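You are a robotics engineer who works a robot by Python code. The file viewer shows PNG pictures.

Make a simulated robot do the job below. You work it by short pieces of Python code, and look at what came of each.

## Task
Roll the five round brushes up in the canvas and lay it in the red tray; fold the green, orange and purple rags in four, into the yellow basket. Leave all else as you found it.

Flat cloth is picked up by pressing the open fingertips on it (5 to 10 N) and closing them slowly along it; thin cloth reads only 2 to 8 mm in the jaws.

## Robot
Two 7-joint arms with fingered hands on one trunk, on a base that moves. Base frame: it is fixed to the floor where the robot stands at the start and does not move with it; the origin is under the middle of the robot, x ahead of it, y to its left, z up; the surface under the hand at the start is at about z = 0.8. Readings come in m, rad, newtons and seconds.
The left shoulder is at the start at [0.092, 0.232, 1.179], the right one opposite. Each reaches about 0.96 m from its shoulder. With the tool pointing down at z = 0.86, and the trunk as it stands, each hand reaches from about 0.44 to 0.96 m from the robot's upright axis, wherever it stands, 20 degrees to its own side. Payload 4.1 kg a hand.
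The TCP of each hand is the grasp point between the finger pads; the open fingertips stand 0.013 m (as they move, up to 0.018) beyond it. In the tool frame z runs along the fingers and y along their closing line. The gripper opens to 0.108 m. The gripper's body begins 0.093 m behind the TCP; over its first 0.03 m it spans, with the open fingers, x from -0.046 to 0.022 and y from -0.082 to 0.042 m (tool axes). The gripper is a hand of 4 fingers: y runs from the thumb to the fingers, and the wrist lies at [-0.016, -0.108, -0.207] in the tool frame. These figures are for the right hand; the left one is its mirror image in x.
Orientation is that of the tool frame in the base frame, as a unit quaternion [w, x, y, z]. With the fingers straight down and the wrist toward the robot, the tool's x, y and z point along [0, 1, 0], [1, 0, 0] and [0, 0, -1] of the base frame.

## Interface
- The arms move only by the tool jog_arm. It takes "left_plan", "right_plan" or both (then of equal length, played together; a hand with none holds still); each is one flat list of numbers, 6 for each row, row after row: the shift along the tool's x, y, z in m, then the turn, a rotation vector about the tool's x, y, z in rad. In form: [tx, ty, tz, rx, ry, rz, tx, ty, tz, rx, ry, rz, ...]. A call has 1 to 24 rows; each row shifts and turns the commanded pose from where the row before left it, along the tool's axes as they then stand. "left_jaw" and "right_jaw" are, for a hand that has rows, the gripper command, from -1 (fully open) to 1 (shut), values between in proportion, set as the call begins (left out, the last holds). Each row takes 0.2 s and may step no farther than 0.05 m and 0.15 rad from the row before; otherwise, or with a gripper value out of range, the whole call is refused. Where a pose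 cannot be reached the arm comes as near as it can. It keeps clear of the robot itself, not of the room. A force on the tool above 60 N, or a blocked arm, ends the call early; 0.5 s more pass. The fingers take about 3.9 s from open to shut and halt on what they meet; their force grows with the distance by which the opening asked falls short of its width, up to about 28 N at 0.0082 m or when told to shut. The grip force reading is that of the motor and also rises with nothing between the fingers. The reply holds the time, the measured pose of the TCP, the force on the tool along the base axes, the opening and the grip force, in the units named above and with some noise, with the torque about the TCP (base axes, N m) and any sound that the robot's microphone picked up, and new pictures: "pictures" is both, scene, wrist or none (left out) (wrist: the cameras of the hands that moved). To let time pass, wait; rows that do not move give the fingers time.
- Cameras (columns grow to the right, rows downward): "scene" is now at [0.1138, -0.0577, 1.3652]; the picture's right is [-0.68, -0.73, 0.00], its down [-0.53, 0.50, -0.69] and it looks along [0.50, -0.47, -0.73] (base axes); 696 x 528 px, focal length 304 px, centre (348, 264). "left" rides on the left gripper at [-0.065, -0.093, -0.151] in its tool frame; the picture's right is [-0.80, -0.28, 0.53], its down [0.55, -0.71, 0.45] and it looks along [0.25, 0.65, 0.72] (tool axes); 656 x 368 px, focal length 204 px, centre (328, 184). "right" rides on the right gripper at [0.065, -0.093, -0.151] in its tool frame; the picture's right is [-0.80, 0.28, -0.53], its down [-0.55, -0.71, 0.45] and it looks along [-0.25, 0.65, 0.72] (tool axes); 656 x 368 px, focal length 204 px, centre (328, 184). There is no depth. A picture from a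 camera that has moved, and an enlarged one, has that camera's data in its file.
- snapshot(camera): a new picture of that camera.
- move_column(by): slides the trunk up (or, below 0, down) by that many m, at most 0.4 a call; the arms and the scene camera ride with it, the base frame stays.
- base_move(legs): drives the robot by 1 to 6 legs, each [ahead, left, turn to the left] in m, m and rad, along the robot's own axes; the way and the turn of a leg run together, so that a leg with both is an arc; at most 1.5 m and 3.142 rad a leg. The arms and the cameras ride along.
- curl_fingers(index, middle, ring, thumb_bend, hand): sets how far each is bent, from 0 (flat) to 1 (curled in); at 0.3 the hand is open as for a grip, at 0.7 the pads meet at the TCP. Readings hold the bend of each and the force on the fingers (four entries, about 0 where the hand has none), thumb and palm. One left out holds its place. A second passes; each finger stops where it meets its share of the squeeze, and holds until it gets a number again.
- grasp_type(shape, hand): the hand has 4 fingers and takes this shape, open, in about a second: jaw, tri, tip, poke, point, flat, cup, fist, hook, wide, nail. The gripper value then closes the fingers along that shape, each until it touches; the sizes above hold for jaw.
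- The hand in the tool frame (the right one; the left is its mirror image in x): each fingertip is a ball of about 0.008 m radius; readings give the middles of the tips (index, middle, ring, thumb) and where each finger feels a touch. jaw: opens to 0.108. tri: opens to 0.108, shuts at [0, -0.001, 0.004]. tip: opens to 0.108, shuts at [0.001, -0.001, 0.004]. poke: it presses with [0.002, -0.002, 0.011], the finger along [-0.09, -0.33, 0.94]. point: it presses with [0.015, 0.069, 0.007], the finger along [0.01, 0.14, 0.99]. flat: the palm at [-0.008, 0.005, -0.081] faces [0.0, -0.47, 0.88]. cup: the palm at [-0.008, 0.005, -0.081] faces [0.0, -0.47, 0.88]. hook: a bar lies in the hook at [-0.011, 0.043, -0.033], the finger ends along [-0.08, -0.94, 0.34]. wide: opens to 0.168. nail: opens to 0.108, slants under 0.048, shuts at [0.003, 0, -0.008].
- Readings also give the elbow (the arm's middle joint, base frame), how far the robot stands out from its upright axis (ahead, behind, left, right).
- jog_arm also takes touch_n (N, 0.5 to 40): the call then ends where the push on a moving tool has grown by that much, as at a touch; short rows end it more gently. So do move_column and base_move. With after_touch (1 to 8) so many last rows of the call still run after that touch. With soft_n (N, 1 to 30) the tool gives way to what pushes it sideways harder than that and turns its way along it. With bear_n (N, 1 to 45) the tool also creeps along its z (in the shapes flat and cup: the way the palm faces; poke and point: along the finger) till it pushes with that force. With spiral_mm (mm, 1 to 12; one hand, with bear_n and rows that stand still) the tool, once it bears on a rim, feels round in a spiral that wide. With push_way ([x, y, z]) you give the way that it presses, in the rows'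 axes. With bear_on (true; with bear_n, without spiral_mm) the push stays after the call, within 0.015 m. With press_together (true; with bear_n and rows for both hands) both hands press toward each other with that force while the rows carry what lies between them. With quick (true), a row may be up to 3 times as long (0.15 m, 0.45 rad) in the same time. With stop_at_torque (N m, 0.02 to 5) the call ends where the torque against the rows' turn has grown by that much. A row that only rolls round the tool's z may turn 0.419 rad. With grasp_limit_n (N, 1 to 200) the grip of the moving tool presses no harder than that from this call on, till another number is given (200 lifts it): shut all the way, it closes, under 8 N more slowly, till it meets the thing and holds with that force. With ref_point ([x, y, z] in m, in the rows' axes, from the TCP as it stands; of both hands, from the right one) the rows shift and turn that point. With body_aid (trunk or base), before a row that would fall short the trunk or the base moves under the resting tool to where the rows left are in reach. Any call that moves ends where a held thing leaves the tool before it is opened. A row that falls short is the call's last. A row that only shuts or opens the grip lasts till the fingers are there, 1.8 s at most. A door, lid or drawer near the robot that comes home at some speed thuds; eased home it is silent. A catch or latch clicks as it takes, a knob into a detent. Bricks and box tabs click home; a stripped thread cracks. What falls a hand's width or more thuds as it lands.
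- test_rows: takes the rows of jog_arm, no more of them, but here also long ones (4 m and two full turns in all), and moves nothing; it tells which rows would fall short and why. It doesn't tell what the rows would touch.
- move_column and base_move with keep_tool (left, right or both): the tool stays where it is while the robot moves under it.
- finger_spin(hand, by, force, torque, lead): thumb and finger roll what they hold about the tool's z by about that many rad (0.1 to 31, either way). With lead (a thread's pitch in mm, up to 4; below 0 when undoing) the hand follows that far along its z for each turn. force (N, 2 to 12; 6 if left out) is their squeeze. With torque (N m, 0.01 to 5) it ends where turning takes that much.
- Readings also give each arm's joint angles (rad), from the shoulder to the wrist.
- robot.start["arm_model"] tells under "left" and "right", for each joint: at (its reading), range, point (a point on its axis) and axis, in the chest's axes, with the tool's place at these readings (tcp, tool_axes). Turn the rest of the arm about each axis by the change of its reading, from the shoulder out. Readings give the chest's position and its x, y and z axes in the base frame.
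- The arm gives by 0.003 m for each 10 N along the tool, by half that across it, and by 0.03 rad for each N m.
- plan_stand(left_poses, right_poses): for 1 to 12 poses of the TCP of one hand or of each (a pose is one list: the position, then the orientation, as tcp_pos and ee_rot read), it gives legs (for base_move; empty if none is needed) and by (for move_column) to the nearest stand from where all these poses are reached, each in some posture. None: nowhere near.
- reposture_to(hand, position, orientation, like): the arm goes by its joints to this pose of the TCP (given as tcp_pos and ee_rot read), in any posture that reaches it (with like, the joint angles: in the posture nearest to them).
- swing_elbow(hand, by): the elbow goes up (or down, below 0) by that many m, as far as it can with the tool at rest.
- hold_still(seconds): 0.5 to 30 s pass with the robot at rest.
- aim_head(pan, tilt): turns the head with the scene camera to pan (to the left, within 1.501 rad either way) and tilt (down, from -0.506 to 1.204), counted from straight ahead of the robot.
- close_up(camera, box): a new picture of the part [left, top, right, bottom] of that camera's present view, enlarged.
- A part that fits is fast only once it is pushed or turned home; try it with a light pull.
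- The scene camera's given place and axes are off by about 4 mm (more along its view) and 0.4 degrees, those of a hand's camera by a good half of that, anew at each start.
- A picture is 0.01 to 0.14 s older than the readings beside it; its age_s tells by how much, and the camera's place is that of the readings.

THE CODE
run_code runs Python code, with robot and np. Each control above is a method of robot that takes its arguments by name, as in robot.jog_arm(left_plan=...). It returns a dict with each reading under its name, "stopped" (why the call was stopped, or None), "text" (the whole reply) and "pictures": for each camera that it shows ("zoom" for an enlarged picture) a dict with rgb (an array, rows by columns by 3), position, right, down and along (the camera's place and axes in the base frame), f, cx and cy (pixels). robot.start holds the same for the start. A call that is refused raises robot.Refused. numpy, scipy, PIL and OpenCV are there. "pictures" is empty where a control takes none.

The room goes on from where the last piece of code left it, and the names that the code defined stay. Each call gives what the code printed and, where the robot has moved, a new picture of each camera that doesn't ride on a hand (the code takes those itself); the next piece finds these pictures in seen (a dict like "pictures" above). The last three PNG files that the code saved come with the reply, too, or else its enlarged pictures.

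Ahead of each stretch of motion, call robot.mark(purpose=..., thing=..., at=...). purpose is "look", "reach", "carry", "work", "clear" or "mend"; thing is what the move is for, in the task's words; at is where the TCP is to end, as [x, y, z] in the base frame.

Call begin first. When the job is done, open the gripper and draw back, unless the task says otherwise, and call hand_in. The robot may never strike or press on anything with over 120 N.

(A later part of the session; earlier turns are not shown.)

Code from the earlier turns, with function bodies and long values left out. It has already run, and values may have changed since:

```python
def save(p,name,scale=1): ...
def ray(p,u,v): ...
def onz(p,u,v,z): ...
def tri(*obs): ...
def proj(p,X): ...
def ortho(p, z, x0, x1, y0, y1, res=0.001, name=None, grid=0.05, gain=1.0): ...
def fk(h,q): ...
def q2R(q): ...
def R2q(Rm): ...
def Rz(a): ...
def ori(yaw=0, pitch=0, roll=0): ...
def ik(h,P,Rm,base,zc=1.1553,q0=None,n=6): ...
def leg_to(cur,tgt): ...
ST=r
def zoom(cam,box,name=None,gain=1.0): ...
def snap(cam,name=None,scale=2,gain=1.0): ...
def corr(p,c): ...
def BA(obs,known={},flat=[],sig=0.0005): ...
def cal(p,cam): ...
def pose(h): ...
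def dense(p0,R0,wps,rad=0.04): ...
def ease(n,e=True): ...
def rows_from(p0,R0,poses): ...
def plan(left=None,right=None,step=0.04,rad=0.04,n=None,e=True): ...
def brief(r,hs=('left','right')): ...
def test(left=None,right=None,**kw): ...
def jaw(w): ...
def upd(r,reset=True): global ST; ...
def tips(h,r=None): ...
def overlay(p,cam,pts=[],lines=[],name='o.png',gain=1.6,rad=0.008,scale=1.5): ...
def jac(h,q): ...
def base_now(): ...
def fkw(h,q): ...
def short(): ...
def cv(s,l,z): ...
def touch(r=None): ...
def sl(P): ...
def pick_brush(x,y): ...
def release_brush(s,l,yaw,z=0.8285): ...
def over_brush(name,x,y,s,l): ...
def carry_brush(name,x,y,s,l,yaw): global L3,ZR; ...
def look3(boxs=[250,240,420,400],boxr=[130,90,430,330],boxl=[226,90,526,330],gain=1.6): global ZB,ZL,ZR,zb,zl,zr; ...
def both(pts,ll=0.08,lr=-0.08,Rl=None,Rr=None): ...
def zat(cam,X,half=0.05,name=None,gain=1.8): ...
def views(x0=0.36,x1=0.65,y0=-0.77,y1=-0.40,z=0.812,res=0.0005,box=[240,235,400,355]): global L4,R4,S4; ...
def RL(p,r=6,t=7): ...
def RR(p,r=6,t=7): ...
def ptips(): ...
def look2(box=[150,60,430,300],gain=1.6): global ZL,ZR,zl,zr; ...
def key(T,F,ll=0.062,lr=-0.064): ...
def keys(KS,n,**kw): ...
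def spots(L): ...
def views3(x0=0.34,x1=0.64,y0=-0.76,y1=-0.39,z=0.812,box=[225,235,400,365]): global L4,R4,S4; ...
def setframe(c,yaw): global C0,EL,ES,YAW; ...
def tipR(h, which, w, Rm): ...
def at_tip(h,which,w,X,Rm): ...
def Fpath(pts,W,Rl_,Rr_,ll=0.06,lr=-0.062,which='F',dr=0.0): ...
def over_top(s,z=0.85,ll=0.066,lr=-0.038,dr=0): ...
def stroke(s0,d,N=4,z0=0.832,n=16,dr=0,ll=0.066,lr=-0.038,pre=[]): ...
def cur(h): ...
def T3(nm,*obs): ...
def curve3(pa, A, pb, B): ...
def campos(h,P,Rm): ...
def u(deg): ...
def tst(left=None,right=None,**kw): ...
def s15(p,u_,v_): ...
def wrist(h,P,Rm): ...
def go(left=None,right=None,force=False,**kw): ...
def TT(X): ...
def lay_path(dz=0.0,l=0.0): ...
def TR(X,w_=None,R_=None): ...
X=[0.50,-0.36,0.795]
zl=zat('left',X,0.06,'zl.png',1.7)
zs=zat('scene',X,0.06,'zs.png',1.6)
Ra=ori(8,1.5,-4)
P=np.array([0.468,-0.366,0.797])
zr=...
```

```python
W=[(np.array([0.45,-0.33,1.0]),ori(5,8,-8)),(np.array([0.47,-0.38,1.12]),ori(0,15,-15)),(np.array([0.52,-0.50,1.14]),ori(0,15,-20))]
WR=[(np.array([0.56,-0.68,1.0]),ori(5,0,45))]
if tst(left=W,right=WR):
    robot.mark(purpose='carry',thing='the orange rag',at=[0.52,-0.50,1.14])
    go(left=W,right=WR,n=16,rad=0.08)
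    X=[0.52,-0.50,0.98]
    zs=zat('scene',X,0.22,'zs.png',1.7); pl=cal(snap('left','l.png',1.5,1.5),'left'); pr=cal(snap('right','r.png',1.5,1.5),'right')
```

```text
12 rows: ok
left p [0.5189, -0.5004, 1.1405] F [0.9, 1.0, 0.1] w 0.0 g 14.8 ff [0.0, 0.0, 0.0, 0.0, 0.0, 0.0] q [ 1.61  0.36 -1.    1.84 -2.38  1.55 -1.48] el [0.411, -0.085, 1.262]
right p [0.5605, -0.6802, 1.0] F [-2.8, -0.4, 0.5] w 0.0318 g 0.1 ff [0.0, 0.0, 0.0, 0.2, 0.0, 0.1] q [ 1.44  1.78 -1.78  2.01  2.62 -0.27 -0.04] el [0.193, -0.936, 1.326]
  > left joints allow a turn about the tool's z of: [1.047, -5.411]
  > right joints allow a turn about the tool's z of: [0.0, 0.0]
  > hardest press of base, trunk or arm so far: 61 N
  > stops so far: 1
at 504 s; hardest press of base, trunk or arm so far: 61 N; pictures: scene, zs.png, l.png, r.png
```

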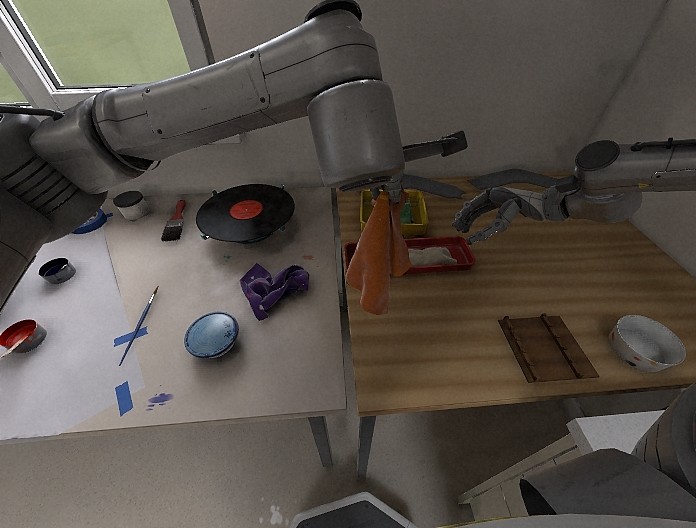

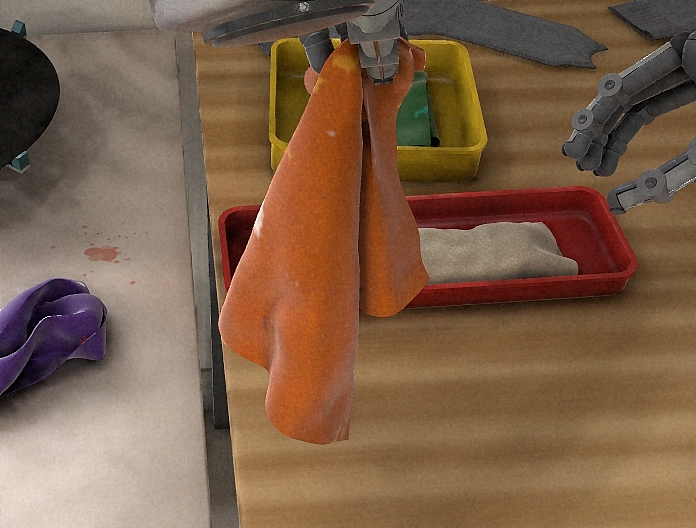

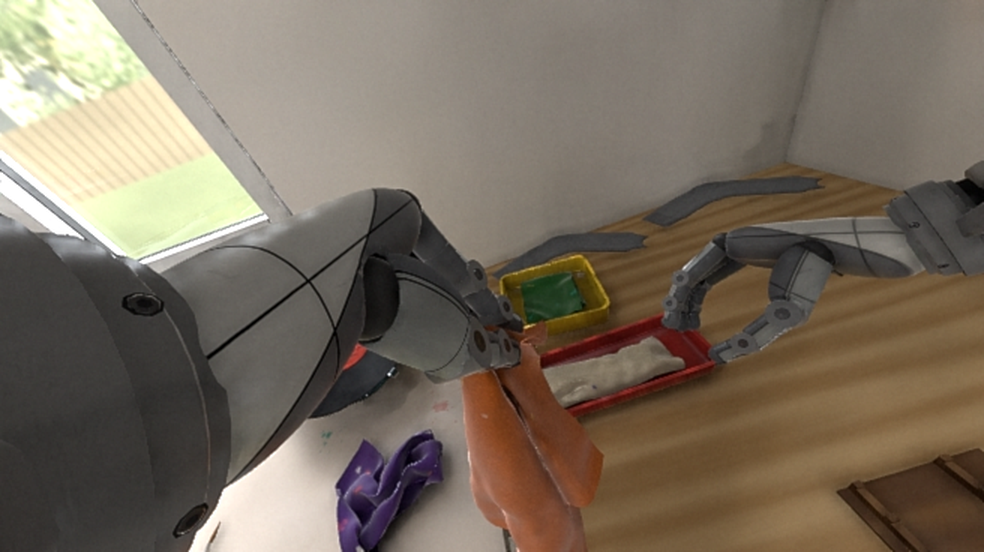

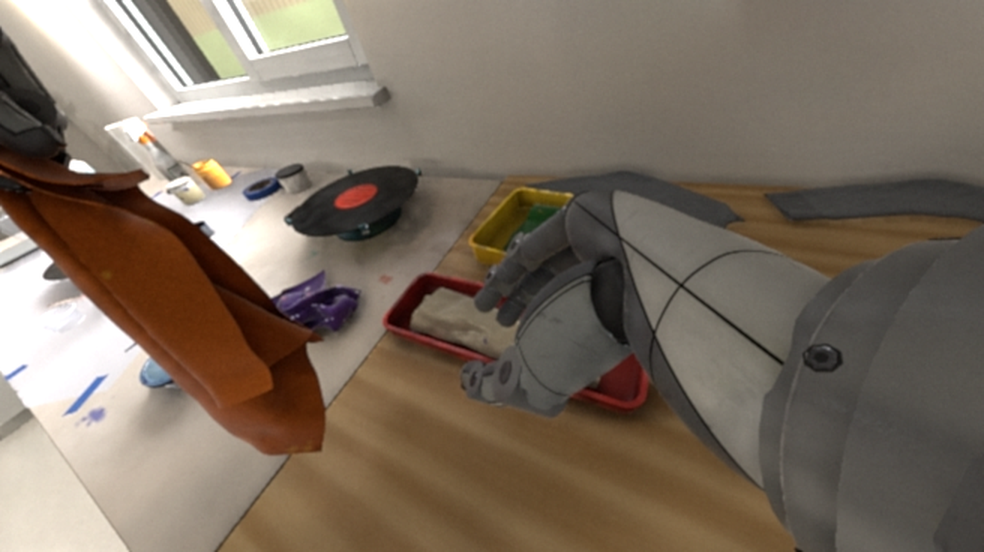

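```python
Xc=T3('O1',(zs,430,279),s15(pr,273,388),s15(pl,603,456))
zs=zat('scene',Xc,0.07,'zs.png',1.7); zr=zat('right',Xc,0.08,'zr.png',2.4); zl=zat('left',Xc,0.08,'zl.png',1.7)
```

```text
O1 [ 0.4954 -0.5444  0.9859] sl (0.4954, -0.5444) err [0.0007, 0.0012, 0.0016]
at 505 s; hardest press of base, trunk or arm so far: 61 N; pictures: zs.png, zr.png, zl.png
```

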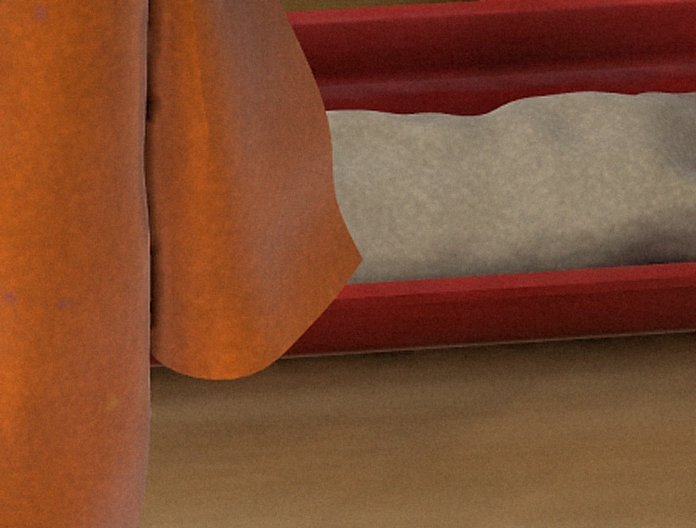

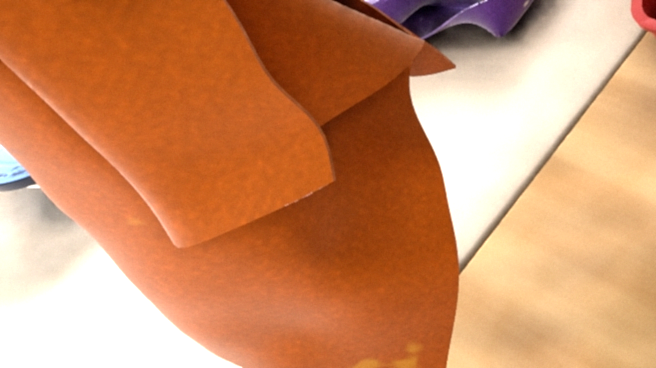

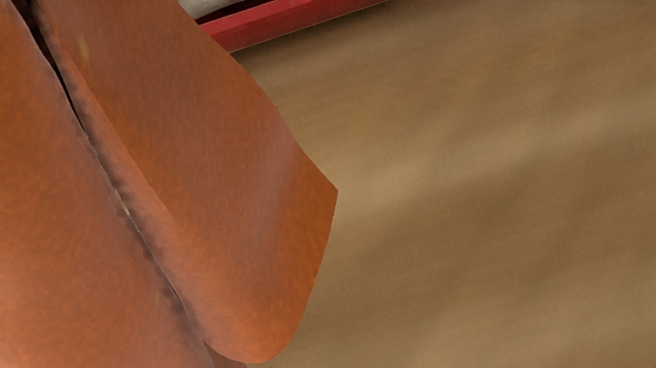

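```python
O1=T3('O1',(zs,362,259),(zr,334,181),(zl,338,190))
print('top edge');curve3(zs,[(345,232),(334,195),(328,125),(300,50)],zr,[(334,181),(328,150),(318,124),(270,77),(250,42),(228,0)])
print('bottom edge');curve3(zs,[(340,293),(310,327),(280,358),(240,378)],zr,[(334,181),(290,203),(230,228),(180,247)])
print(onz(zr,455,67,0.93))
```

```text
O1 [ 0.4955 -0.5455  0.9866] sl (0.4955, -0.5455) err [0.0007, 0.0011, 0.0016]
top edge
(345, 232) (0.5005, -0.543) 0.9907 [0.0, 0.0]
(334, 195) (0.5046, -0.5409) 0.9974 [0.0, 0.0]
(328, 125) (0.5072, -0.538) 1.0146 [0.0, 0.0]
(300, 50) (0.5141, -0.5323) 1.029 [0.0, 0.0]
bottom edge
(340, 293) (0.4865, -0.5383) 0.9883 [0.0, 0.0]
(310, 327) (0.4779, -0.5297) 0.989 [0.0, 0.0]
(280, 358) (0.4717, -0.522) 0.9883 [0.0003, 0.0003]
(240, 378) (0.4718, -0.5147) 0.9832 [0.0001, 0.0001]
[ 0.5514 -0.4844  0.93  ]
at 505 s; hardest press of base, trunk or arm so far: 61 N; pictures: none, as the robot has not moved
```

```python
T=np.array([0.490,-0.529,1.005])
for yaw,pit,rol in [(55,0,50),(50,0,40),(45,10,45),(60,0,35)]:
    Rr=ori(yaw,pit,rol); Pg=T-0.0035*Rr[:,2]
    print(yaw,pit,rol,wrist('right',Pg,Rr).round(3),campos('right',Pg,Rr).round(3),end=' ')
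    tst(right=[(Pg-0.055*Rr[:,2],Rr),(Pg,Rr)])
    print(ik('right',Pg,Rr,ST['robot x, y, heading'],zc=1.2123,q0=np.array(ST['right_joint angles']),n=1))
print('left cam',campos('left',*pose('left')).round(3))
```

```text
55 0 50 [ 0.569 -0.716  1.128] [ 0.499 -0.649  1.154] 10 rows: ok
[(np.float64(0.012), np.float64(0.002), array([ 0.56,  1.15, -0.4 ,  1.88,  2.18, -1.24,  0.07]), array([ 0.27, -0.89,  1.1 ]))]
50 0 40 [ 0.534 -0.707  1.156] [ 0.468 -0.632  1.165] 9 rows: ok
[(np.float64(0.0095), np.float64(0.016), array([ 0.55,  1.25, -0.43,  2.05,  2.02, -1.07,  0.16]), array([ 0.25, -0.91,  1.13]))]
45 10 45 [ 0.511 -0.734  1.122] [ 0.451 -0.658  1.142] 9 rows: ok
[(np.float64(0.0098), np.float64(0.009), array([ 0.34,  1.18, -0.23,  2.07,  2.04, -0.99,  0.08]), array([ 0.22, -0.91,  1.09]))]
60 0 35 [ 0.552 -0.689  1.168] [ 0.474 -0.627  1.169] 10 rows: ok
[(np.float64(0.0098), np.float64(0.001), array([ 0.62,  1.19, -0.44,  2.01,  2.01, -1.22,  0.04]), array([ 0.28, -0.89,  1.12]))]
left cam [ 0.386 -0.51   1.275]
at 505 s; hardest press of base, trunk or arm so far: 61 N; pictures: scene
```

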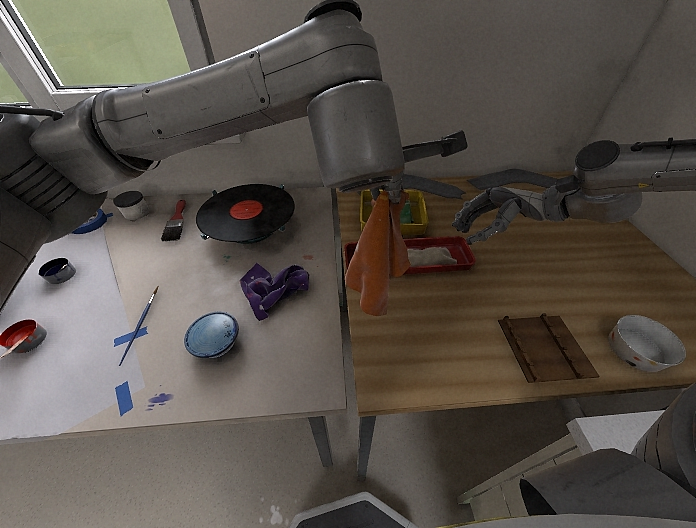

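```python
Rr=ori(60,0,50); Pg=T-0.0035*Rr[:,2]
W=[(Pg-0.06*u(152)+[0,0,0.0],Rr),(Pg,Rr)]
if tst(right=W):
    robot.mark(purpose='reach',thing='the orange rag (corner)',at=[float(v) for v in Pg])
    go(right=W,rw=0.032,n=12,rad=0.025)
    zs=zat('scene',T,0.07,'zs.png',1.7); zr=zat('right',T,0.06,'zr.png',2.4); zl=zat('left',T,0.07,'zl.png',1.7)
```

```text
11 rows: ok
right p [0.4926, -0.5296, 1.0073] F [-1.5, -2.2, -0.1] w 0.0318 g 0.1 ff [0.0, 0.0, 0.1, 0.0, 0.1, 0.0] q [ 1.07  1.36 -1.13  1.82  2.59 -1.04 -0.3 ] el [0.311, -0.892, 1.232]
  > right joints allow a turn about the tool's z of: [1.92, -1.396]
  > hardest press of base, trunk or arm so far: 61 N
  > stops so far: 1
at 509 s; hardest press of base, trunk or arm so far: 61 N; pictures: scene, zs.png, zr.png, zl.png
```

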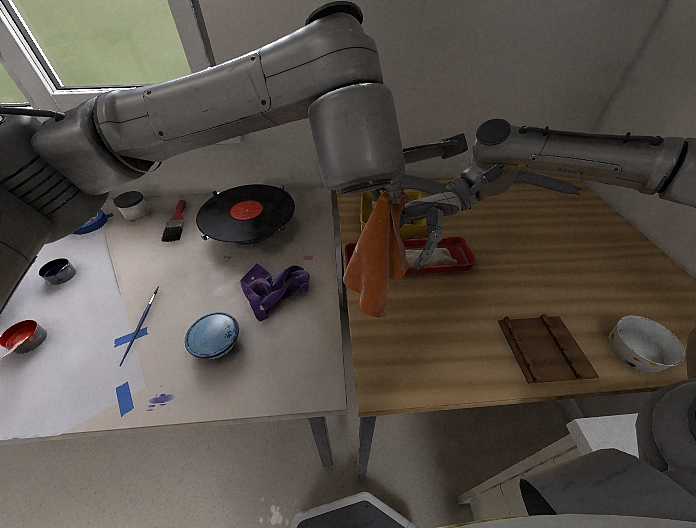

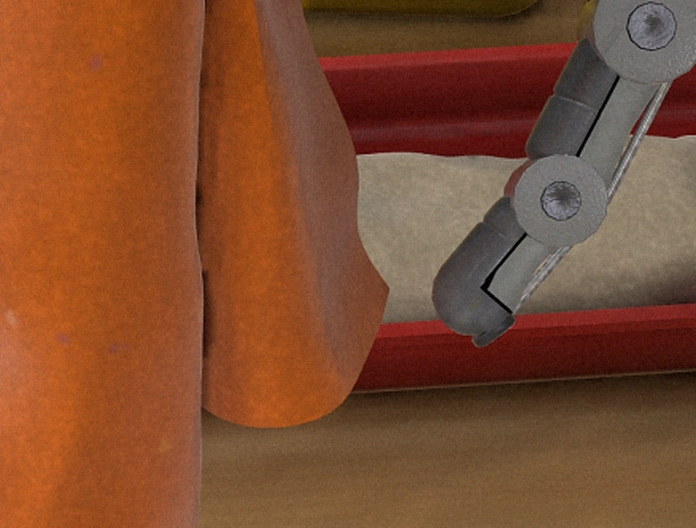

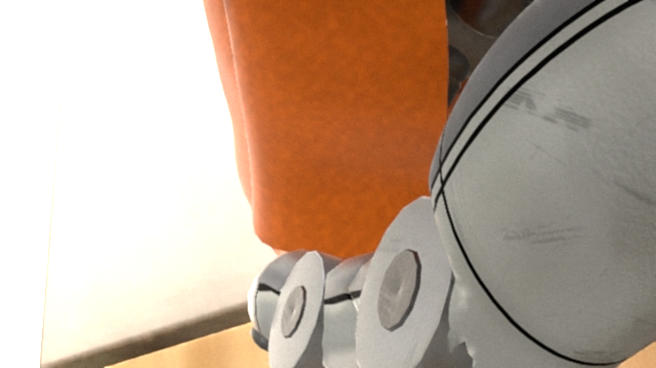

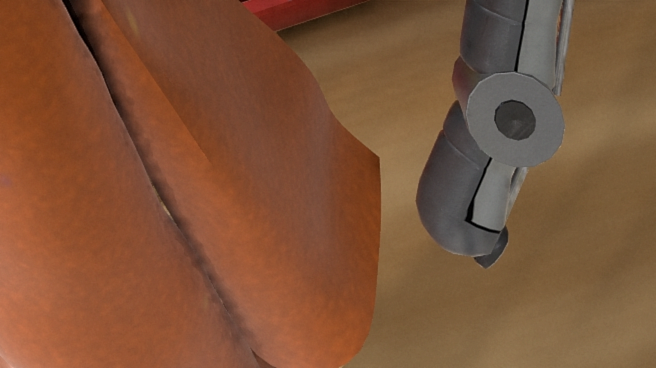

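```python
O1=T3('O1',(zs,389,289),(zl,380,157))
curve3(zs,[(372,255),(358,215),(352,140),(325,70)],zl,[(380,157),(355,138),(335,118),(310,65),(280,35),(240,0)])
curve3(zs,[(375,335),(355,385),(320,420)],zl,[(380,157),(380,240),(376,300),(365,345),(340,368)])
print(tips('right').round(4))
```

```text
O1 [ 0.4991 -0.5427  0.9872] sl (0.4991, -0.5427) err [0.0007, 0.0007]
(372, 255) (0.5034, -0.5387) 0.9938 [0.0, 0.0]
(358, 215) (0.5101, -0.5368) 0.9991 [0.0, 0.0]
(352, 140) (0.5123, -0.5335) 1.0187 [0.0, 0.0]
(325, 70) (0.5163, -0.5268) 1.0349 [0.0, 0.0]
(375, 335) (0.4655, -0.5261) 1.0118 [0.0, 0.0]
(355, 385) (0.4696, -0.5259) 0.9929 [0.0, 0.0]
(320, 420) (0.4661, -0.5185) 0.9876 [0.0, 0.0]
[[ 0.4966 -0.5043  1.0102]
 [ 0.5065 -0.5112  0.9968]
 [ 0.5204 -0.5182  0.986 ]
 [ 0.4792 -0.5505  1.0041]]
at 509 s; hardest press of base, trunk or arm so far: 61 N; pictures: none, as the robot has not moved
```

```python
robot.mark(purpose='work',thing='the orange rag (spread)',at=[0.55,-0.625,1.14])
go(right=[cur('right')],rw=0.0,n=7,grasp_limit_n=15,quiet=True)
WR=[(np.array([0.53,-0.61,1.05]),ori(40,5,45)),(np.array([0.55,-0.63,1.145]),ori(20,10,40))]
WL=[(np.array([0.52,-0.47,1.10]),ori(-5,10,-30)),(np.array([0.53,-0.52,1.035]),ori(-10,5,-45))]
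PS,n=plan(WL,WR,n=12); print([round(float(np.linalg.norm(a[0]-b[0])),3) for a,b in zip(PS['left'],PS['right'])])
print([round(float(np.linalg.norm(campos('left',*a)-campos('right',*b))),3) for a,b in zip(PS['left'],PS['right'])])
if tst(left=WL,right=WR):
    go(left=WL,right=WR,n=12)
    zs=zat('scene',[0.54,-0.57,1.0],0.2,'zs.png',1.7)
```

```text
[0.132, 0.125, 0.124, 0.127, 0.13, 0.13, 0.129, 0.127, 0.13, 0.14, 0.15, 0.157]
[0.226, 0.239, 0.255, 0.271, 0.283, 0.29, 0.291, 0.288, 0.287, 0.289, 0.291, 0.293]
7 rows: ok
left p [0.5299, -0.5228, 1.042] F [3.6, -8.9, 13.7] w 0.0 g 15.2 ff [0.0, 0.0, 0.1, 0.0, 0.0, 0.0] q [ 1.2   0.42 -0.98  1.76 -2.33  0.9  -1.63] el [0.382, -0.017, 1.112]
right p [0.5475, -0.6262, 1.1396] F [-3.2, 8.6, -13.5] w 0.0 g 15.3 ff [0.0, 0.0, 0.1, 0.1, 0.1, 0.0] q [ 1.08  1.86 -1.03  2.12  2.43 -0.5   0.13] el [0.161, -0.942, 1.333]
  > left joints allow a turn about the tool's z of: [0.524, -5.585]
  > right joints allow a turn about the tool's z of: [0.0, -3.142]
  > hardest press of base, trunk or arm so far: 61 N
  > stops so far: 1
at 516 s; hardest press of base, trunk or arm so far: 61 N; pictures: scene, zs.png
```

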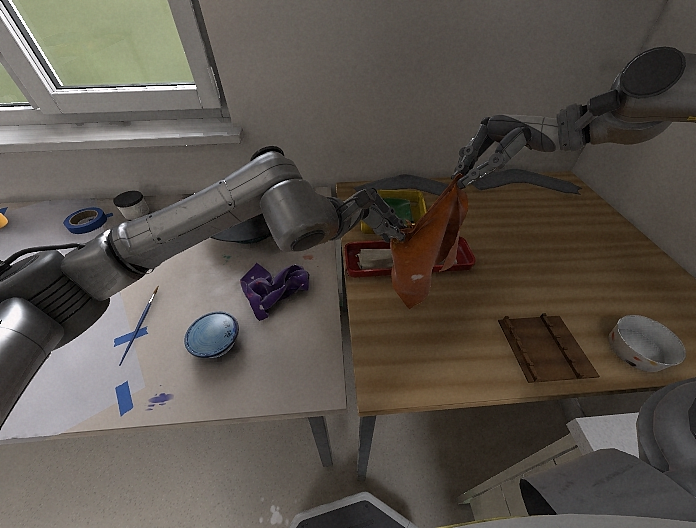

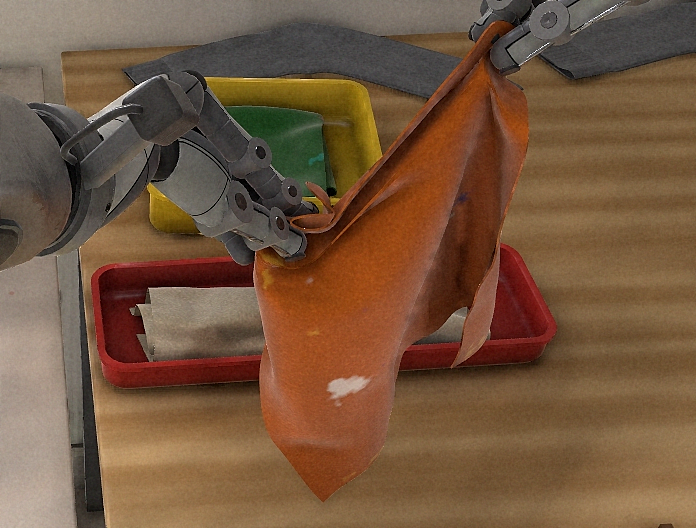

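```python
robot.mark(purpose='clear',thing='the orange rag',at=[0.52,-0.48,0.98])
Rl=ori(-10,5,-45)
go(left=[(np.array([0.532,-0.535,1.045]),Rl)],n=2,quiet=True)
go(left=[cur('left')],lw=0.034,n=5,quiet=True)
go(left=[(np.array([0.53,-0.49,1.05]),Rl),(np.array([0.52,-0.485,0.965]),ori(-15,0,-50))],n=8,rad=0.03)
print(ST['right_gripper_force'])
X=[0.55,-0.62,0.97]
zs=zat('scene',X,0.2,'zs.png',1.8); pl=cal(snap('left','l.png',1.5,1.5),'left'); pr=cal(snap('right','r.png',1.5,1.5),'right')
```

```text
left p [0.52, -0.4841, 0.9634] F [3.1, -0.6, 1.7] w 0.0345 g 0.1 ff [0.0, 0.0, 0.1, 0.0, 0.1, 0.1] q [ 1.07  0.51 -1.08  1.69 -2.13  0.66 -1.86] el [0.354, 0.024, 1.076]
  > left joints allow a turn about the tool's z of: [0.175, -5.585]
  > hardest press of base, trunk or arm so far: 61 N
  > stops so far: 1
14.8
at 523 s; hardest press of base, trunk or arm so far: 61 N; pictures: scene, zs.png, l.png, r.png
```

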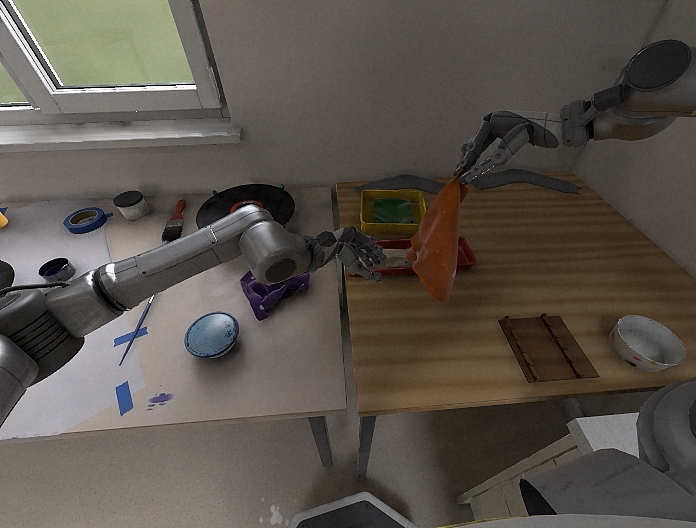

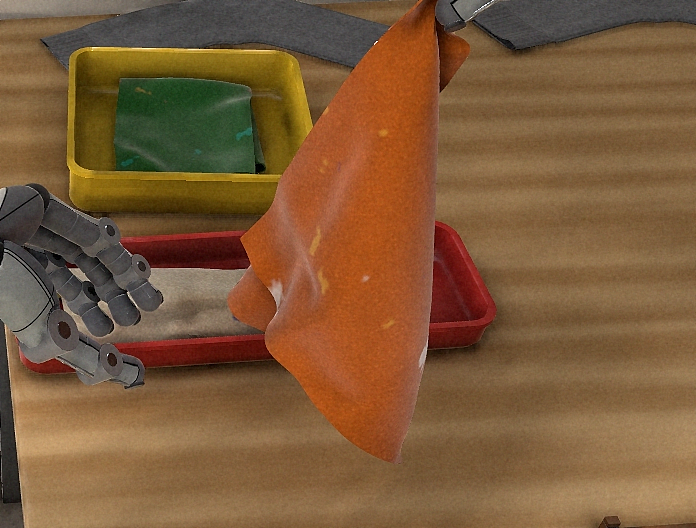

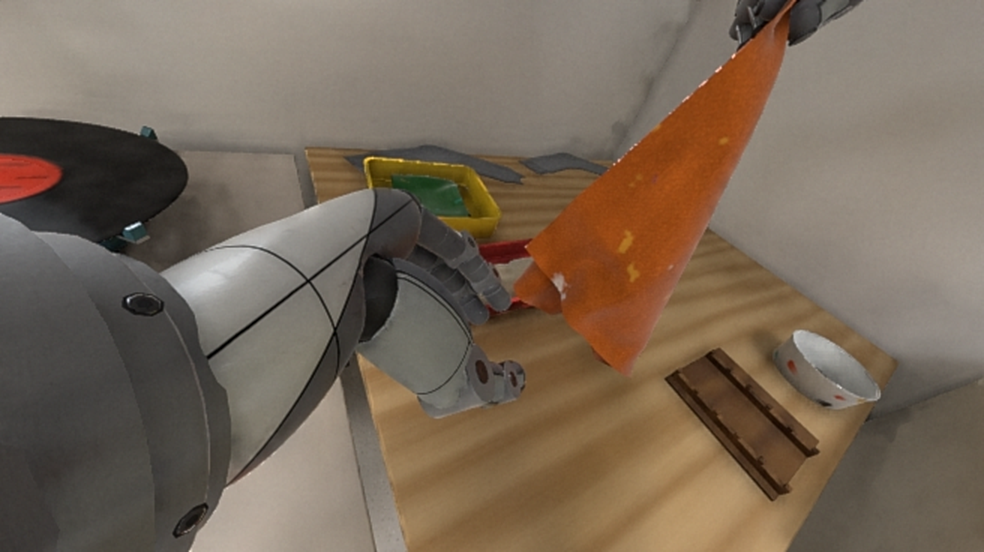

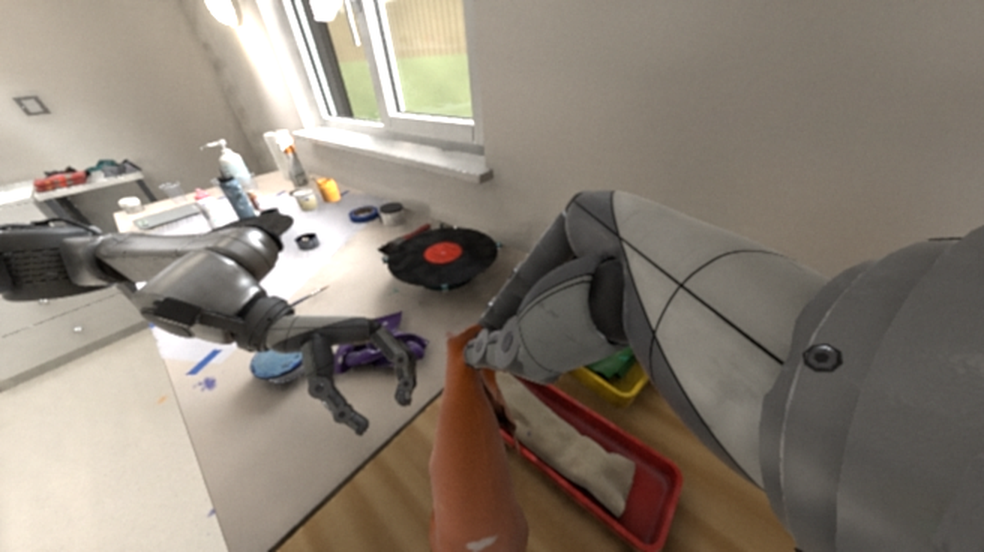

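```python
Xc=T3('O2',(zs,241,237),s15(pl,526,246))
zs=zat('scene',Xc,0.07,'zs.png',1.7); zl=zat('left',Xc,0.07,'zl.png',1.7)
```

```text
O2 [ 0.6001 -0.5715  0.9533] sl (0.6001, -0.5715) err [0.0005, 0.0005]
at 525 s; hardest press of base, trunk or arm so far: 61 N; pictures: zs.png, zl.png
```

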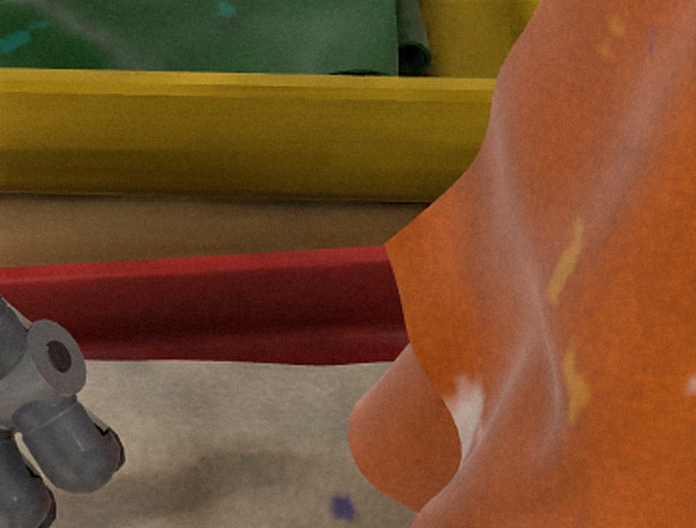

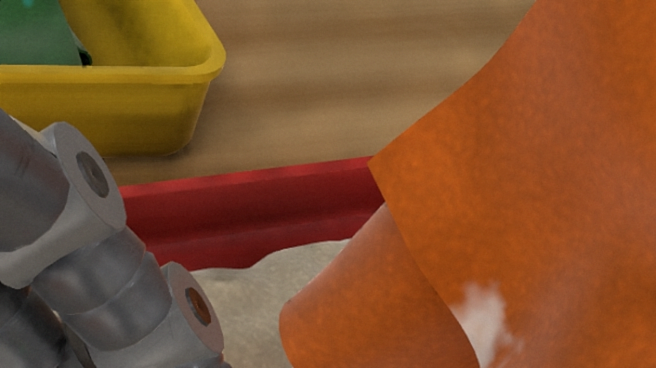

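```python
O2=T3('O2',(zs,385,244),(zl,368,164))
print('top edge');curve3(zs,[(420,214),(460,182),(485,140),(500,80),(530,20)],zl,[(368,164),(420,118),(480,70),(505,42),(537,0)])
print('bottom edge');curve3(zs,[(398,290),(412,345),(435,385),(457,430)],zl,[(368,164),(386,202),(410,255),(440,295),(465,330),(480,368)])
T3('white',(zs,466,400),(zl,487,312))
T3('lobe behind',(zs,348,430),(zl,279,322))
print(tips('right').round(4))
```

```text
O2 [ 0.5962 -0.5752  0.9626] sl (0.5962, -0.5752) err [0.0003, 0.0003]
top edge
(420, 214) (0.5943, -0.5804) 0.972 [0.0, 0.0]
(460, 182) (0.5934, -0.587) 0.9803 [0.0, 0.0]
(485, 140) (0.5879, -0.5878) 0.9953 [0.0, 0.0]
(500, 80) (0.5868, -0.5884) 1.0087 [0.0017, 0.0017]
(530, 20) (0.5972, -0.5984) 1.0073 [0.0069, 0.0069]
bottom edge
(398, 290) (0.588, -0.5762) 0.958 [0.0001, 0.0001]
(412, 345) (0.5773, -0.5768) 0.9527 [0.0001, 0.0001]
(435, 385) (0.569, -0.5796) 0.9492 [0.0, 0.0]
(457, 430) (0.5596, -0.5818) 0.9454 [0.0, 0.0]
white [ 0.5583 -0.5817  0.9539] sl (0.5583, -0.5817) err [0.0007, 0.0007]
lobe behind [ 0.6021 -0.5772  0.907 ] sl (0.6021, -0.5772) err [0.0016, 0.0016]
[[ 0.552  -0.6232  1.1433]
 [ 0.552  -0.6354  1.1353]
 [ 0.5596 -0.6481  1.1272]
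 [ 0.5384 -0.6298  1.1396]]
at 525 s; hardest press of base, trunk or arm so far: 61 N; pictures: none, as the robot has not moved
```

```python
Rl=ori(-28,0,-52)
WR=[(np.array([0.55,-0.63,1.145]),ori(65,10,40))]
WL=[(np.array([0.565,-0.495,0.99]),Rl)]
if tst(left=WL+[(np.array([0.535,-0.565,0.975]),Rl)],right=WR):
    robot.mark(purpose='reach',thing='the orange rag (second corner)',at=[0.535,-0.565,0.975])
    go(left=WL,right=WR,n=10,still=2)
    X=[0.54,-0.565,0.965]
    zs=zat('scene',X,0.08,'zs.png',1.7); zl=zat('left',X,0.08,'zl.png',1.7)
```

```text
8 rows: ok
left p [0.5645, -0.4944, 0.9887] F [2.2, 0.8, 1.2] w 0.0345 g 0.2 ff [0.0, 0.1, 0.0, 0.1, 0.1, 0.1] q [ 1.1   0.42 -1.05  1.34 -1.45  0.65 -2.66] el [0.367, -0.011, 1.076]
right p [0.5508, -0.6301, 1.1445] F [-2.1, -0.4, 0.3] w 0.0 g 14.7 ff [0.1, 0.1, 0.1, 0.0, 0.0, 0.0] q [ 1.15  1.45 -0.91  1.52  2.67 -1.43 -0.47] el [0.294, -0.9, 1.271]
  > left joints allow a turn about the tool's z of: [0.175, -2.269]
  > right joints allow a turn about the tool's z of: [3.316, -0.873]
  > hardest press of base, trunk or arm so far: 61 N
  > stops so far: 1
at 528 s; hardest press of base, trunk or arm so far: 61 N; pictures: scene, zs.png, zl.png
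```

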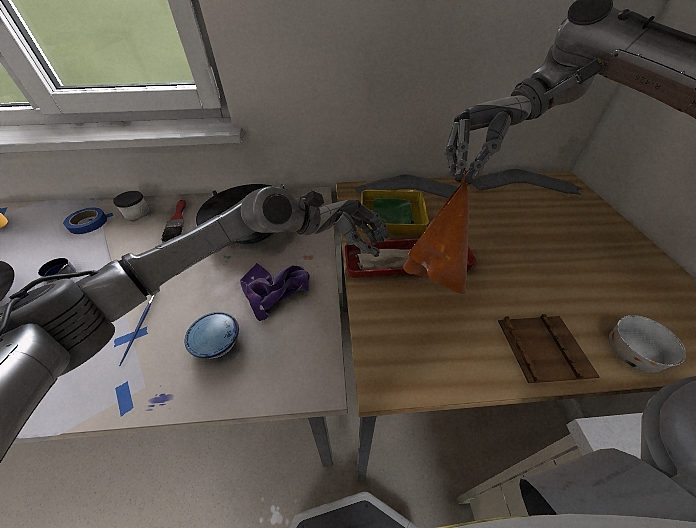

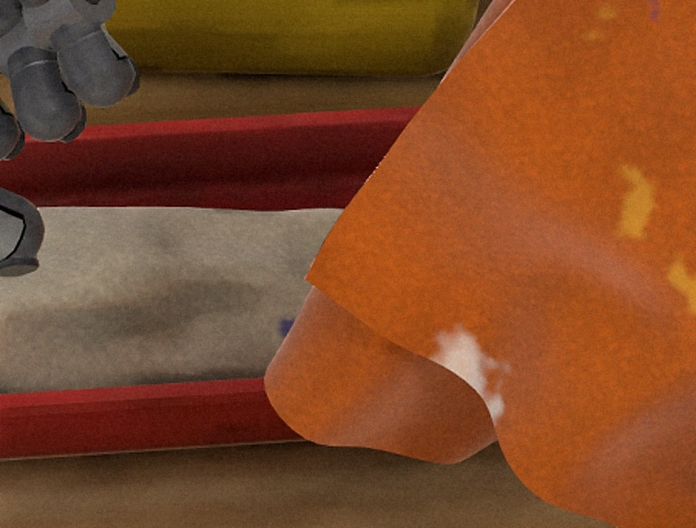

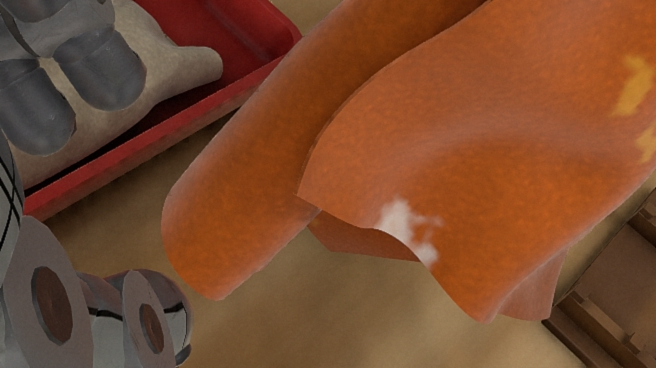

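```python
zs=zat('scene',X,0.08,'zs.png',1.7); zl=zat('left',X,0.08,'zl.png',1.7)
```

```text
at 528 s; hardest press of base, trunk or arm so far: 61 N; pictures: zs.png, zl.png
```

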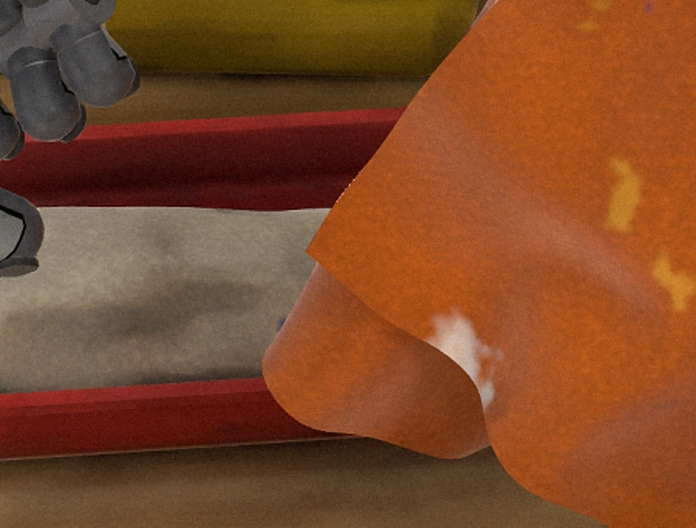

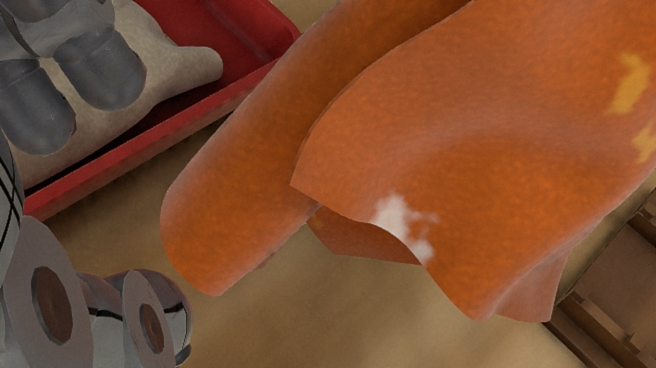

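```python
O2=T3('O2',(zs,307,250),(zl,289,183))
print('top edge');curve3(zs,[(330,213),(360,172),(395,125),(430,78),(470,30)],zl,[(289,183),(303,145),(330,105),(370,65),(420,33),(472,0)])
print('bottom edge');curve3(zs,[(345,287),(390,322),(440,350),(478,388)],zl,[(289,183),(320,203),(350,218),(385,230),(420,262)])
T3('white',(zs,455,335),(zl,393,213))
T3('lobe behind',(zs,262,368),(zl,160,215))
print('lobe silhouette');curve3(zs,[(275,338),(295,300),(316,262)],zl,[(165,195),(200,150),(250,95),(300,35)])
```

```text
O2 [ 0.5475 -0.5566  0.9649] sl (0.5475, -0.5566) err [0.0007, 0.0007]
top edge
(330, 213) (0.5509, -0.562) 0.9735 [0.0001, 0.0001]
(360, 172) (0.5518, -0.5676) 0.9847 [0.0001, 0.0001]
(395, 125) (0.549, -0.5723) 1.0009 [0.0, 0.0]
(430, 78) (0.5431, -0.5752) 1.0193 [0.0, 0.0]
(470, 30) (0.5449, -0.5821) 1.0243 [0.0049, 0.0049]
bottom edge
(345, 287) (0.544, -0.5663) 0.9559 [0.0, 0.0]
(390, 322) (0.5394, -0.5771) 0.9474 [0.0, 0.0]
(440, 350) (0.5435, -0.5934) 0.9312 [0.0, 0.0]
(478, 388) (0.5232, -0.5946) 0.9393 [0.0, 0.0]
white [ 0.5265 -0.587   0.9536] sl (0.5265, -0.587) err [0.0009, 0.0009]
lobe behind [ 0.5716 -0.5635  0.9057] sl (0.5716, -0.5635) err [0.0049, 0.0049]
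lobe silhouette
(275, 338) (0.5744, -0.5661) 0.9122 [0.0038, 0.0038]
(295, 300) (0.5758, -0.5683) 0.9194 [0.0001, 0.0001]
(316, 262) (0.5754, -0.5717) 0.9326 [0.0001, 0.0001]
at 528 s; hardest press of base, trunk or arm so far: 61 N; pictures: none, as the robot has not moved
```

```python
Rl=ori(-20,0,-52)
T=np.array([0.543,-0.576,0.970]); Pg=T-0.0035*Rl[:,2]
W=[(Pg+0.04*u(72)+[0,0,0.005],Rl),(Pg,Rl)]
if tst(left=W):
    go(left=W,lw=0.024,n=8,rad=0.02)
    zs=zat('scene',T,0.07,'zs.png',1.7); zl=zat('left',T,0.06,'zl.png',1.7); zr=zat('right',T,0.08,'zr.png',1.7)
```

```text
3 rows: ok
left p [0.5437, -0.5735, 0.9718] F [2.7, 1.2, 0.1] w 0.0248 g 0.0 ff [0.0, 0.0, 0.0, 0.0, 0.1, 0.0] q [ 1.2   0.31 -1.17  1.38 -1.86  0.52 -2.09] el [0.385, -0.06, 1.095]
  > left joints allow a turn about the tool's z of: [0.175, -2.094]
  > hardest press of base, trunk or arm so far: 61 N
  > stops so far: 1
at 531 s; hardest press of base, trunk or arm so far: 61 N; pictures: scene, zs.png, zl.png, zr.png
```

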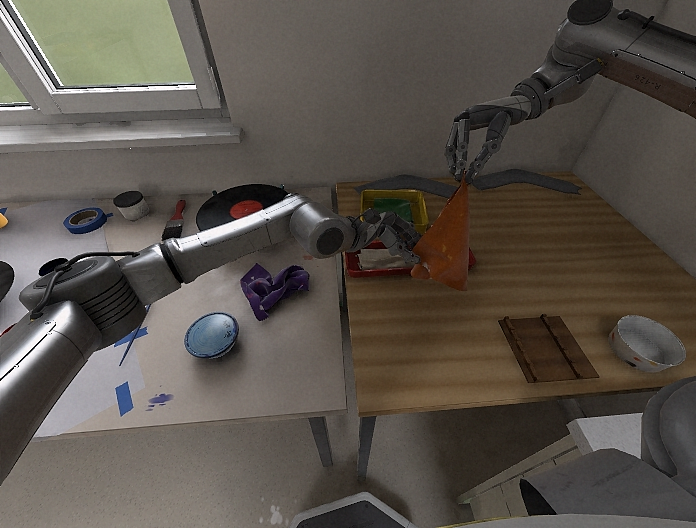

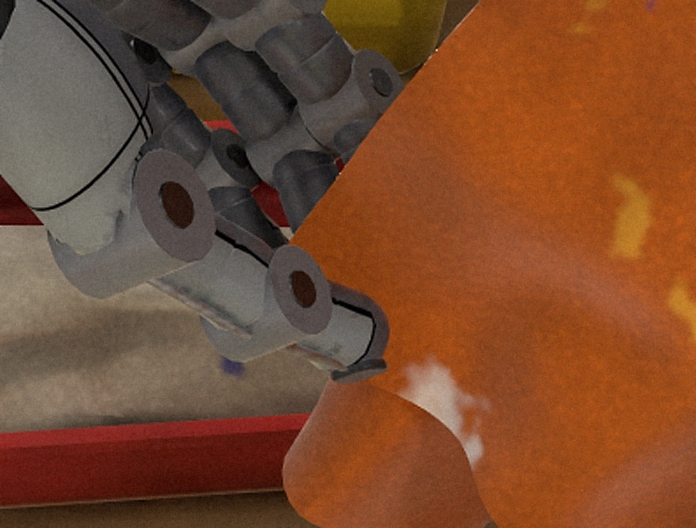

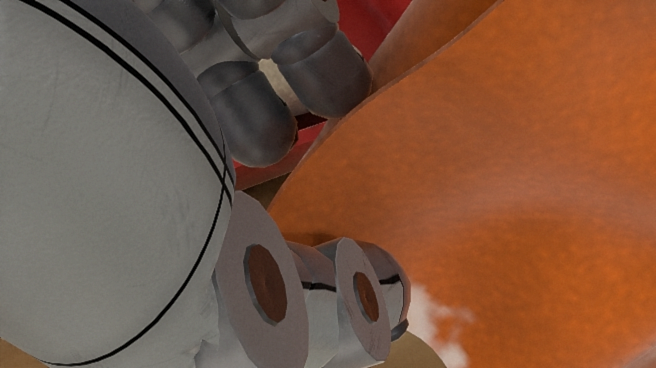

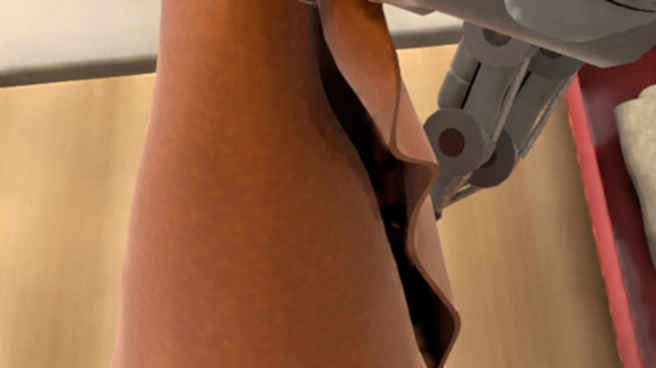

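```python
robot.mark(purpose='work',thing='the orange rag (spread)',at=[0.48,-0.485,1.05])
go(left=[(Pg+0.003*Rl[:,2],Rl)],lw=0.0,n=6,grasp_limit_n=15,quiet=True)
d0=np.linalg.norm(pose('left')[0]-pose('right')[0]); print(d0,ST['left_gripper_force'])
WL=[(np.array([0.515,-0.515,0.995]),ori(-12,3,-40)),(np.array([0.48,-0.487,1.05]),ori(-8,3,-25))]
WR=[(np.array([0.52,-0.655,1.10]),ori(35,5,36)),(np.array([0.48,-0.665,1.05]),ori(12,0,30))]
PS,n=plan(WL,WR,n=12,rad=0.08); print([round(float(np.linalg.norm(a[0]-b[0])),3) for a,b in zip(PS['left'],PS['right'])])
if tst(left=WL,right=WR):
    go(left=WL,right=WR,n=13,rad=0.08,still=2)
    zs=zat('scene',[0.48,-0.575,0.94],0.2,'zs.png',1.8)
    pl=cal(snap('left','l.png',1.5,1.6),'left'); pr=cal(snap('right','r.png',1.5,1.6),'right')
```

```text
0.18207937829419352 14.8
[0.179, 0.175, 0.172, 0.171, 0.17, 0.17, 0.169, 0.168, 0.168, 0.171, 0.175, 0.178]
9 rows: ok
left p [0.4797, -0.4869, 1.0501] F [1.5, 0.6, -0.7] w 0.0 g 15.1 ff [0.0, 0.1, 0.1, 0.0, 0.0, 0.1] q [ 1.46  0.45 -1.1   1.91 -2.26  1.29 -1.49] el [0.405, -0.036, 1.213]
right p [0.4794, -0.6648, 1.0502] F [-1.8, -0.2, -0.5] w 0.0 g 15.1 ff [0.0, 0.0, 0.0, 0.0, 0.1, 0.0] q [ 0.8   2.02 -1.05  2.41  1.74 -0.34  0.71] el [0.111, -0.94, 1.361]
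  > left joints allow a turn about the tool's z of: [0.873, -5.061]
  > right joints allow a turn about the tool's z of: [0.0, 0.0]
  > hardest press of base, trunk or arm so far: 61 N
  > stops so far: 1
at 539 s; hardest press of base, trunk or arm so far: 61 N; pictures: scene, zs.png, l.png, r.png
```

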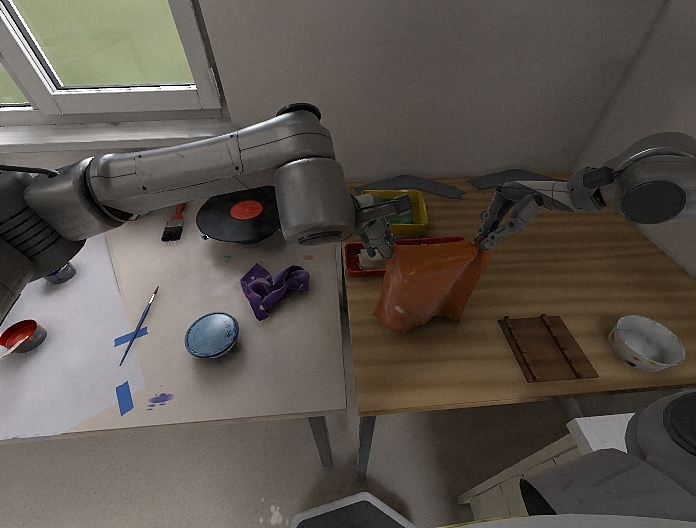

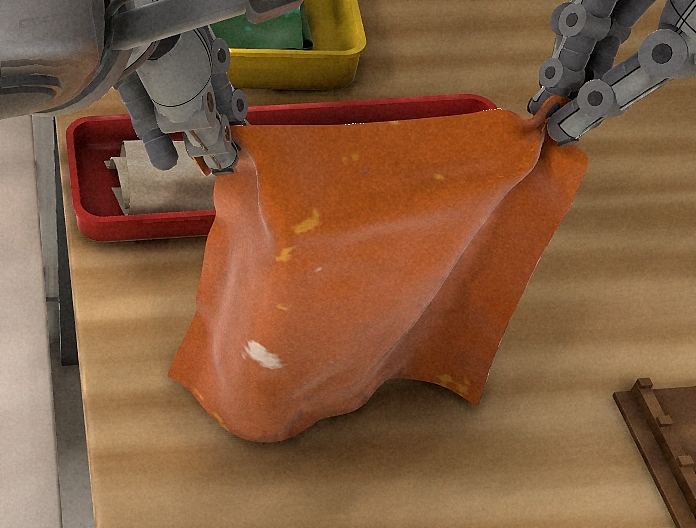

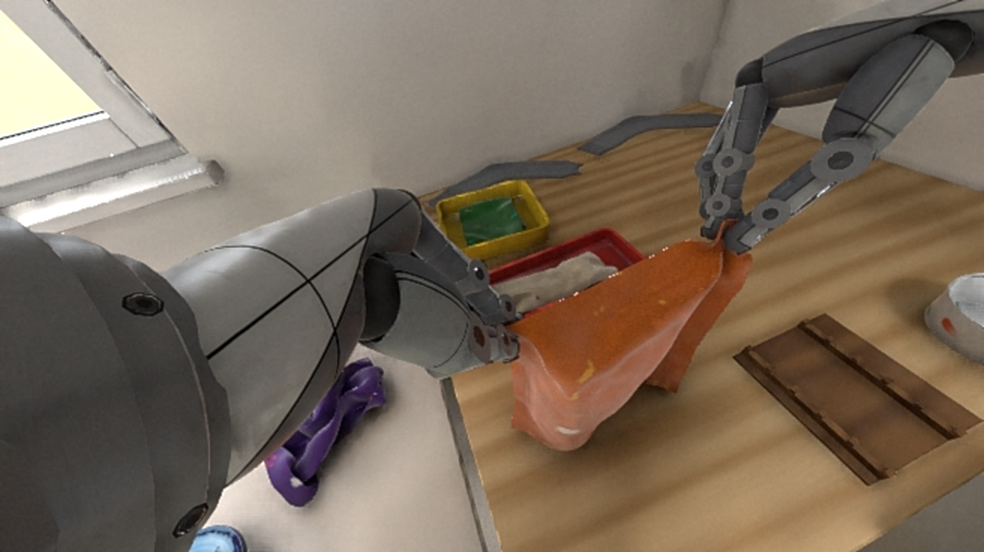

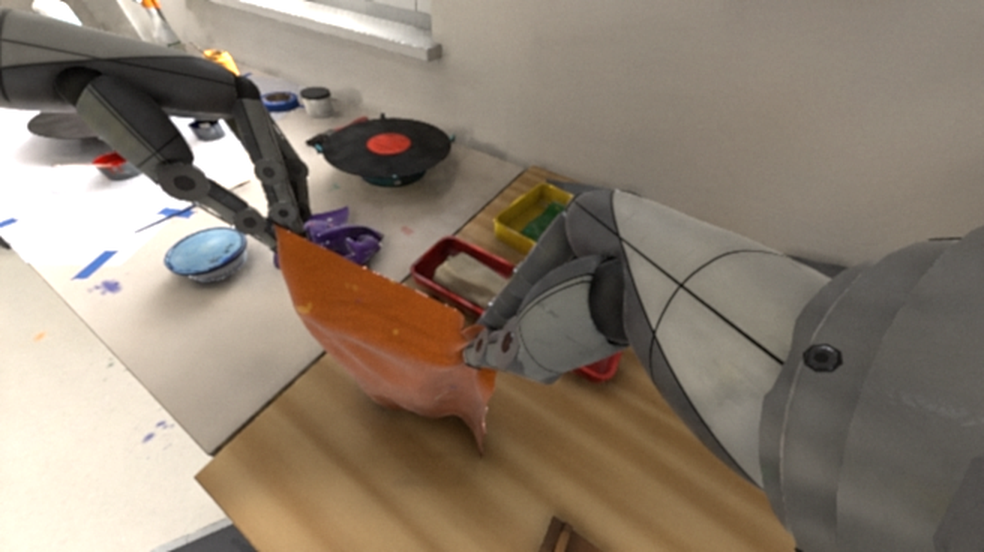

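```python
BL=T3('BL',(zs,168,375),s15(pl,511,428))
BR=T3('BR',(zs,479,404),s15(pl,678,394),s15(pr,482,455))
T3('white',(zs,262,354),s15(pl,568,431))
T3('belly bottom',(zs,265,443),s15(pl,568,451))
T3('R bulge',(zs,586,150),s15(pl,751,256))
zr=zat('left',pose('right')[0],0.05,'zr.png',1.8); zl=zat('right',pose('left')[0],0.05,'zl.png',1.8)
```

```text
BL [ 0.499  -0.4782  0.8244] sl (0.499, -0.4782) err [0.0017, 0.0017]
BR [ 0.4568 -0.6772  0.8114] sl (0.4568, -0.6772) err [0.002, 0.0096, 0.0106]
white [ 0.4477 -0.519   0.9101] sl (0.4477, -0.519) err [0.0002, 0.0002]
belly bottom [ 0.4525 -0.53    0.8048] sl (0.4525, -0.53) err [0.0051, 0.0051]
R bulge [ 0.4596 -0.6744  1.036 ] sl (0.4596, -0.6744) err [0.002, 0.002]
at 540 s; hardest press of base, trunk or arm so far: 61 N; pictures: zr.png, zl.png
```

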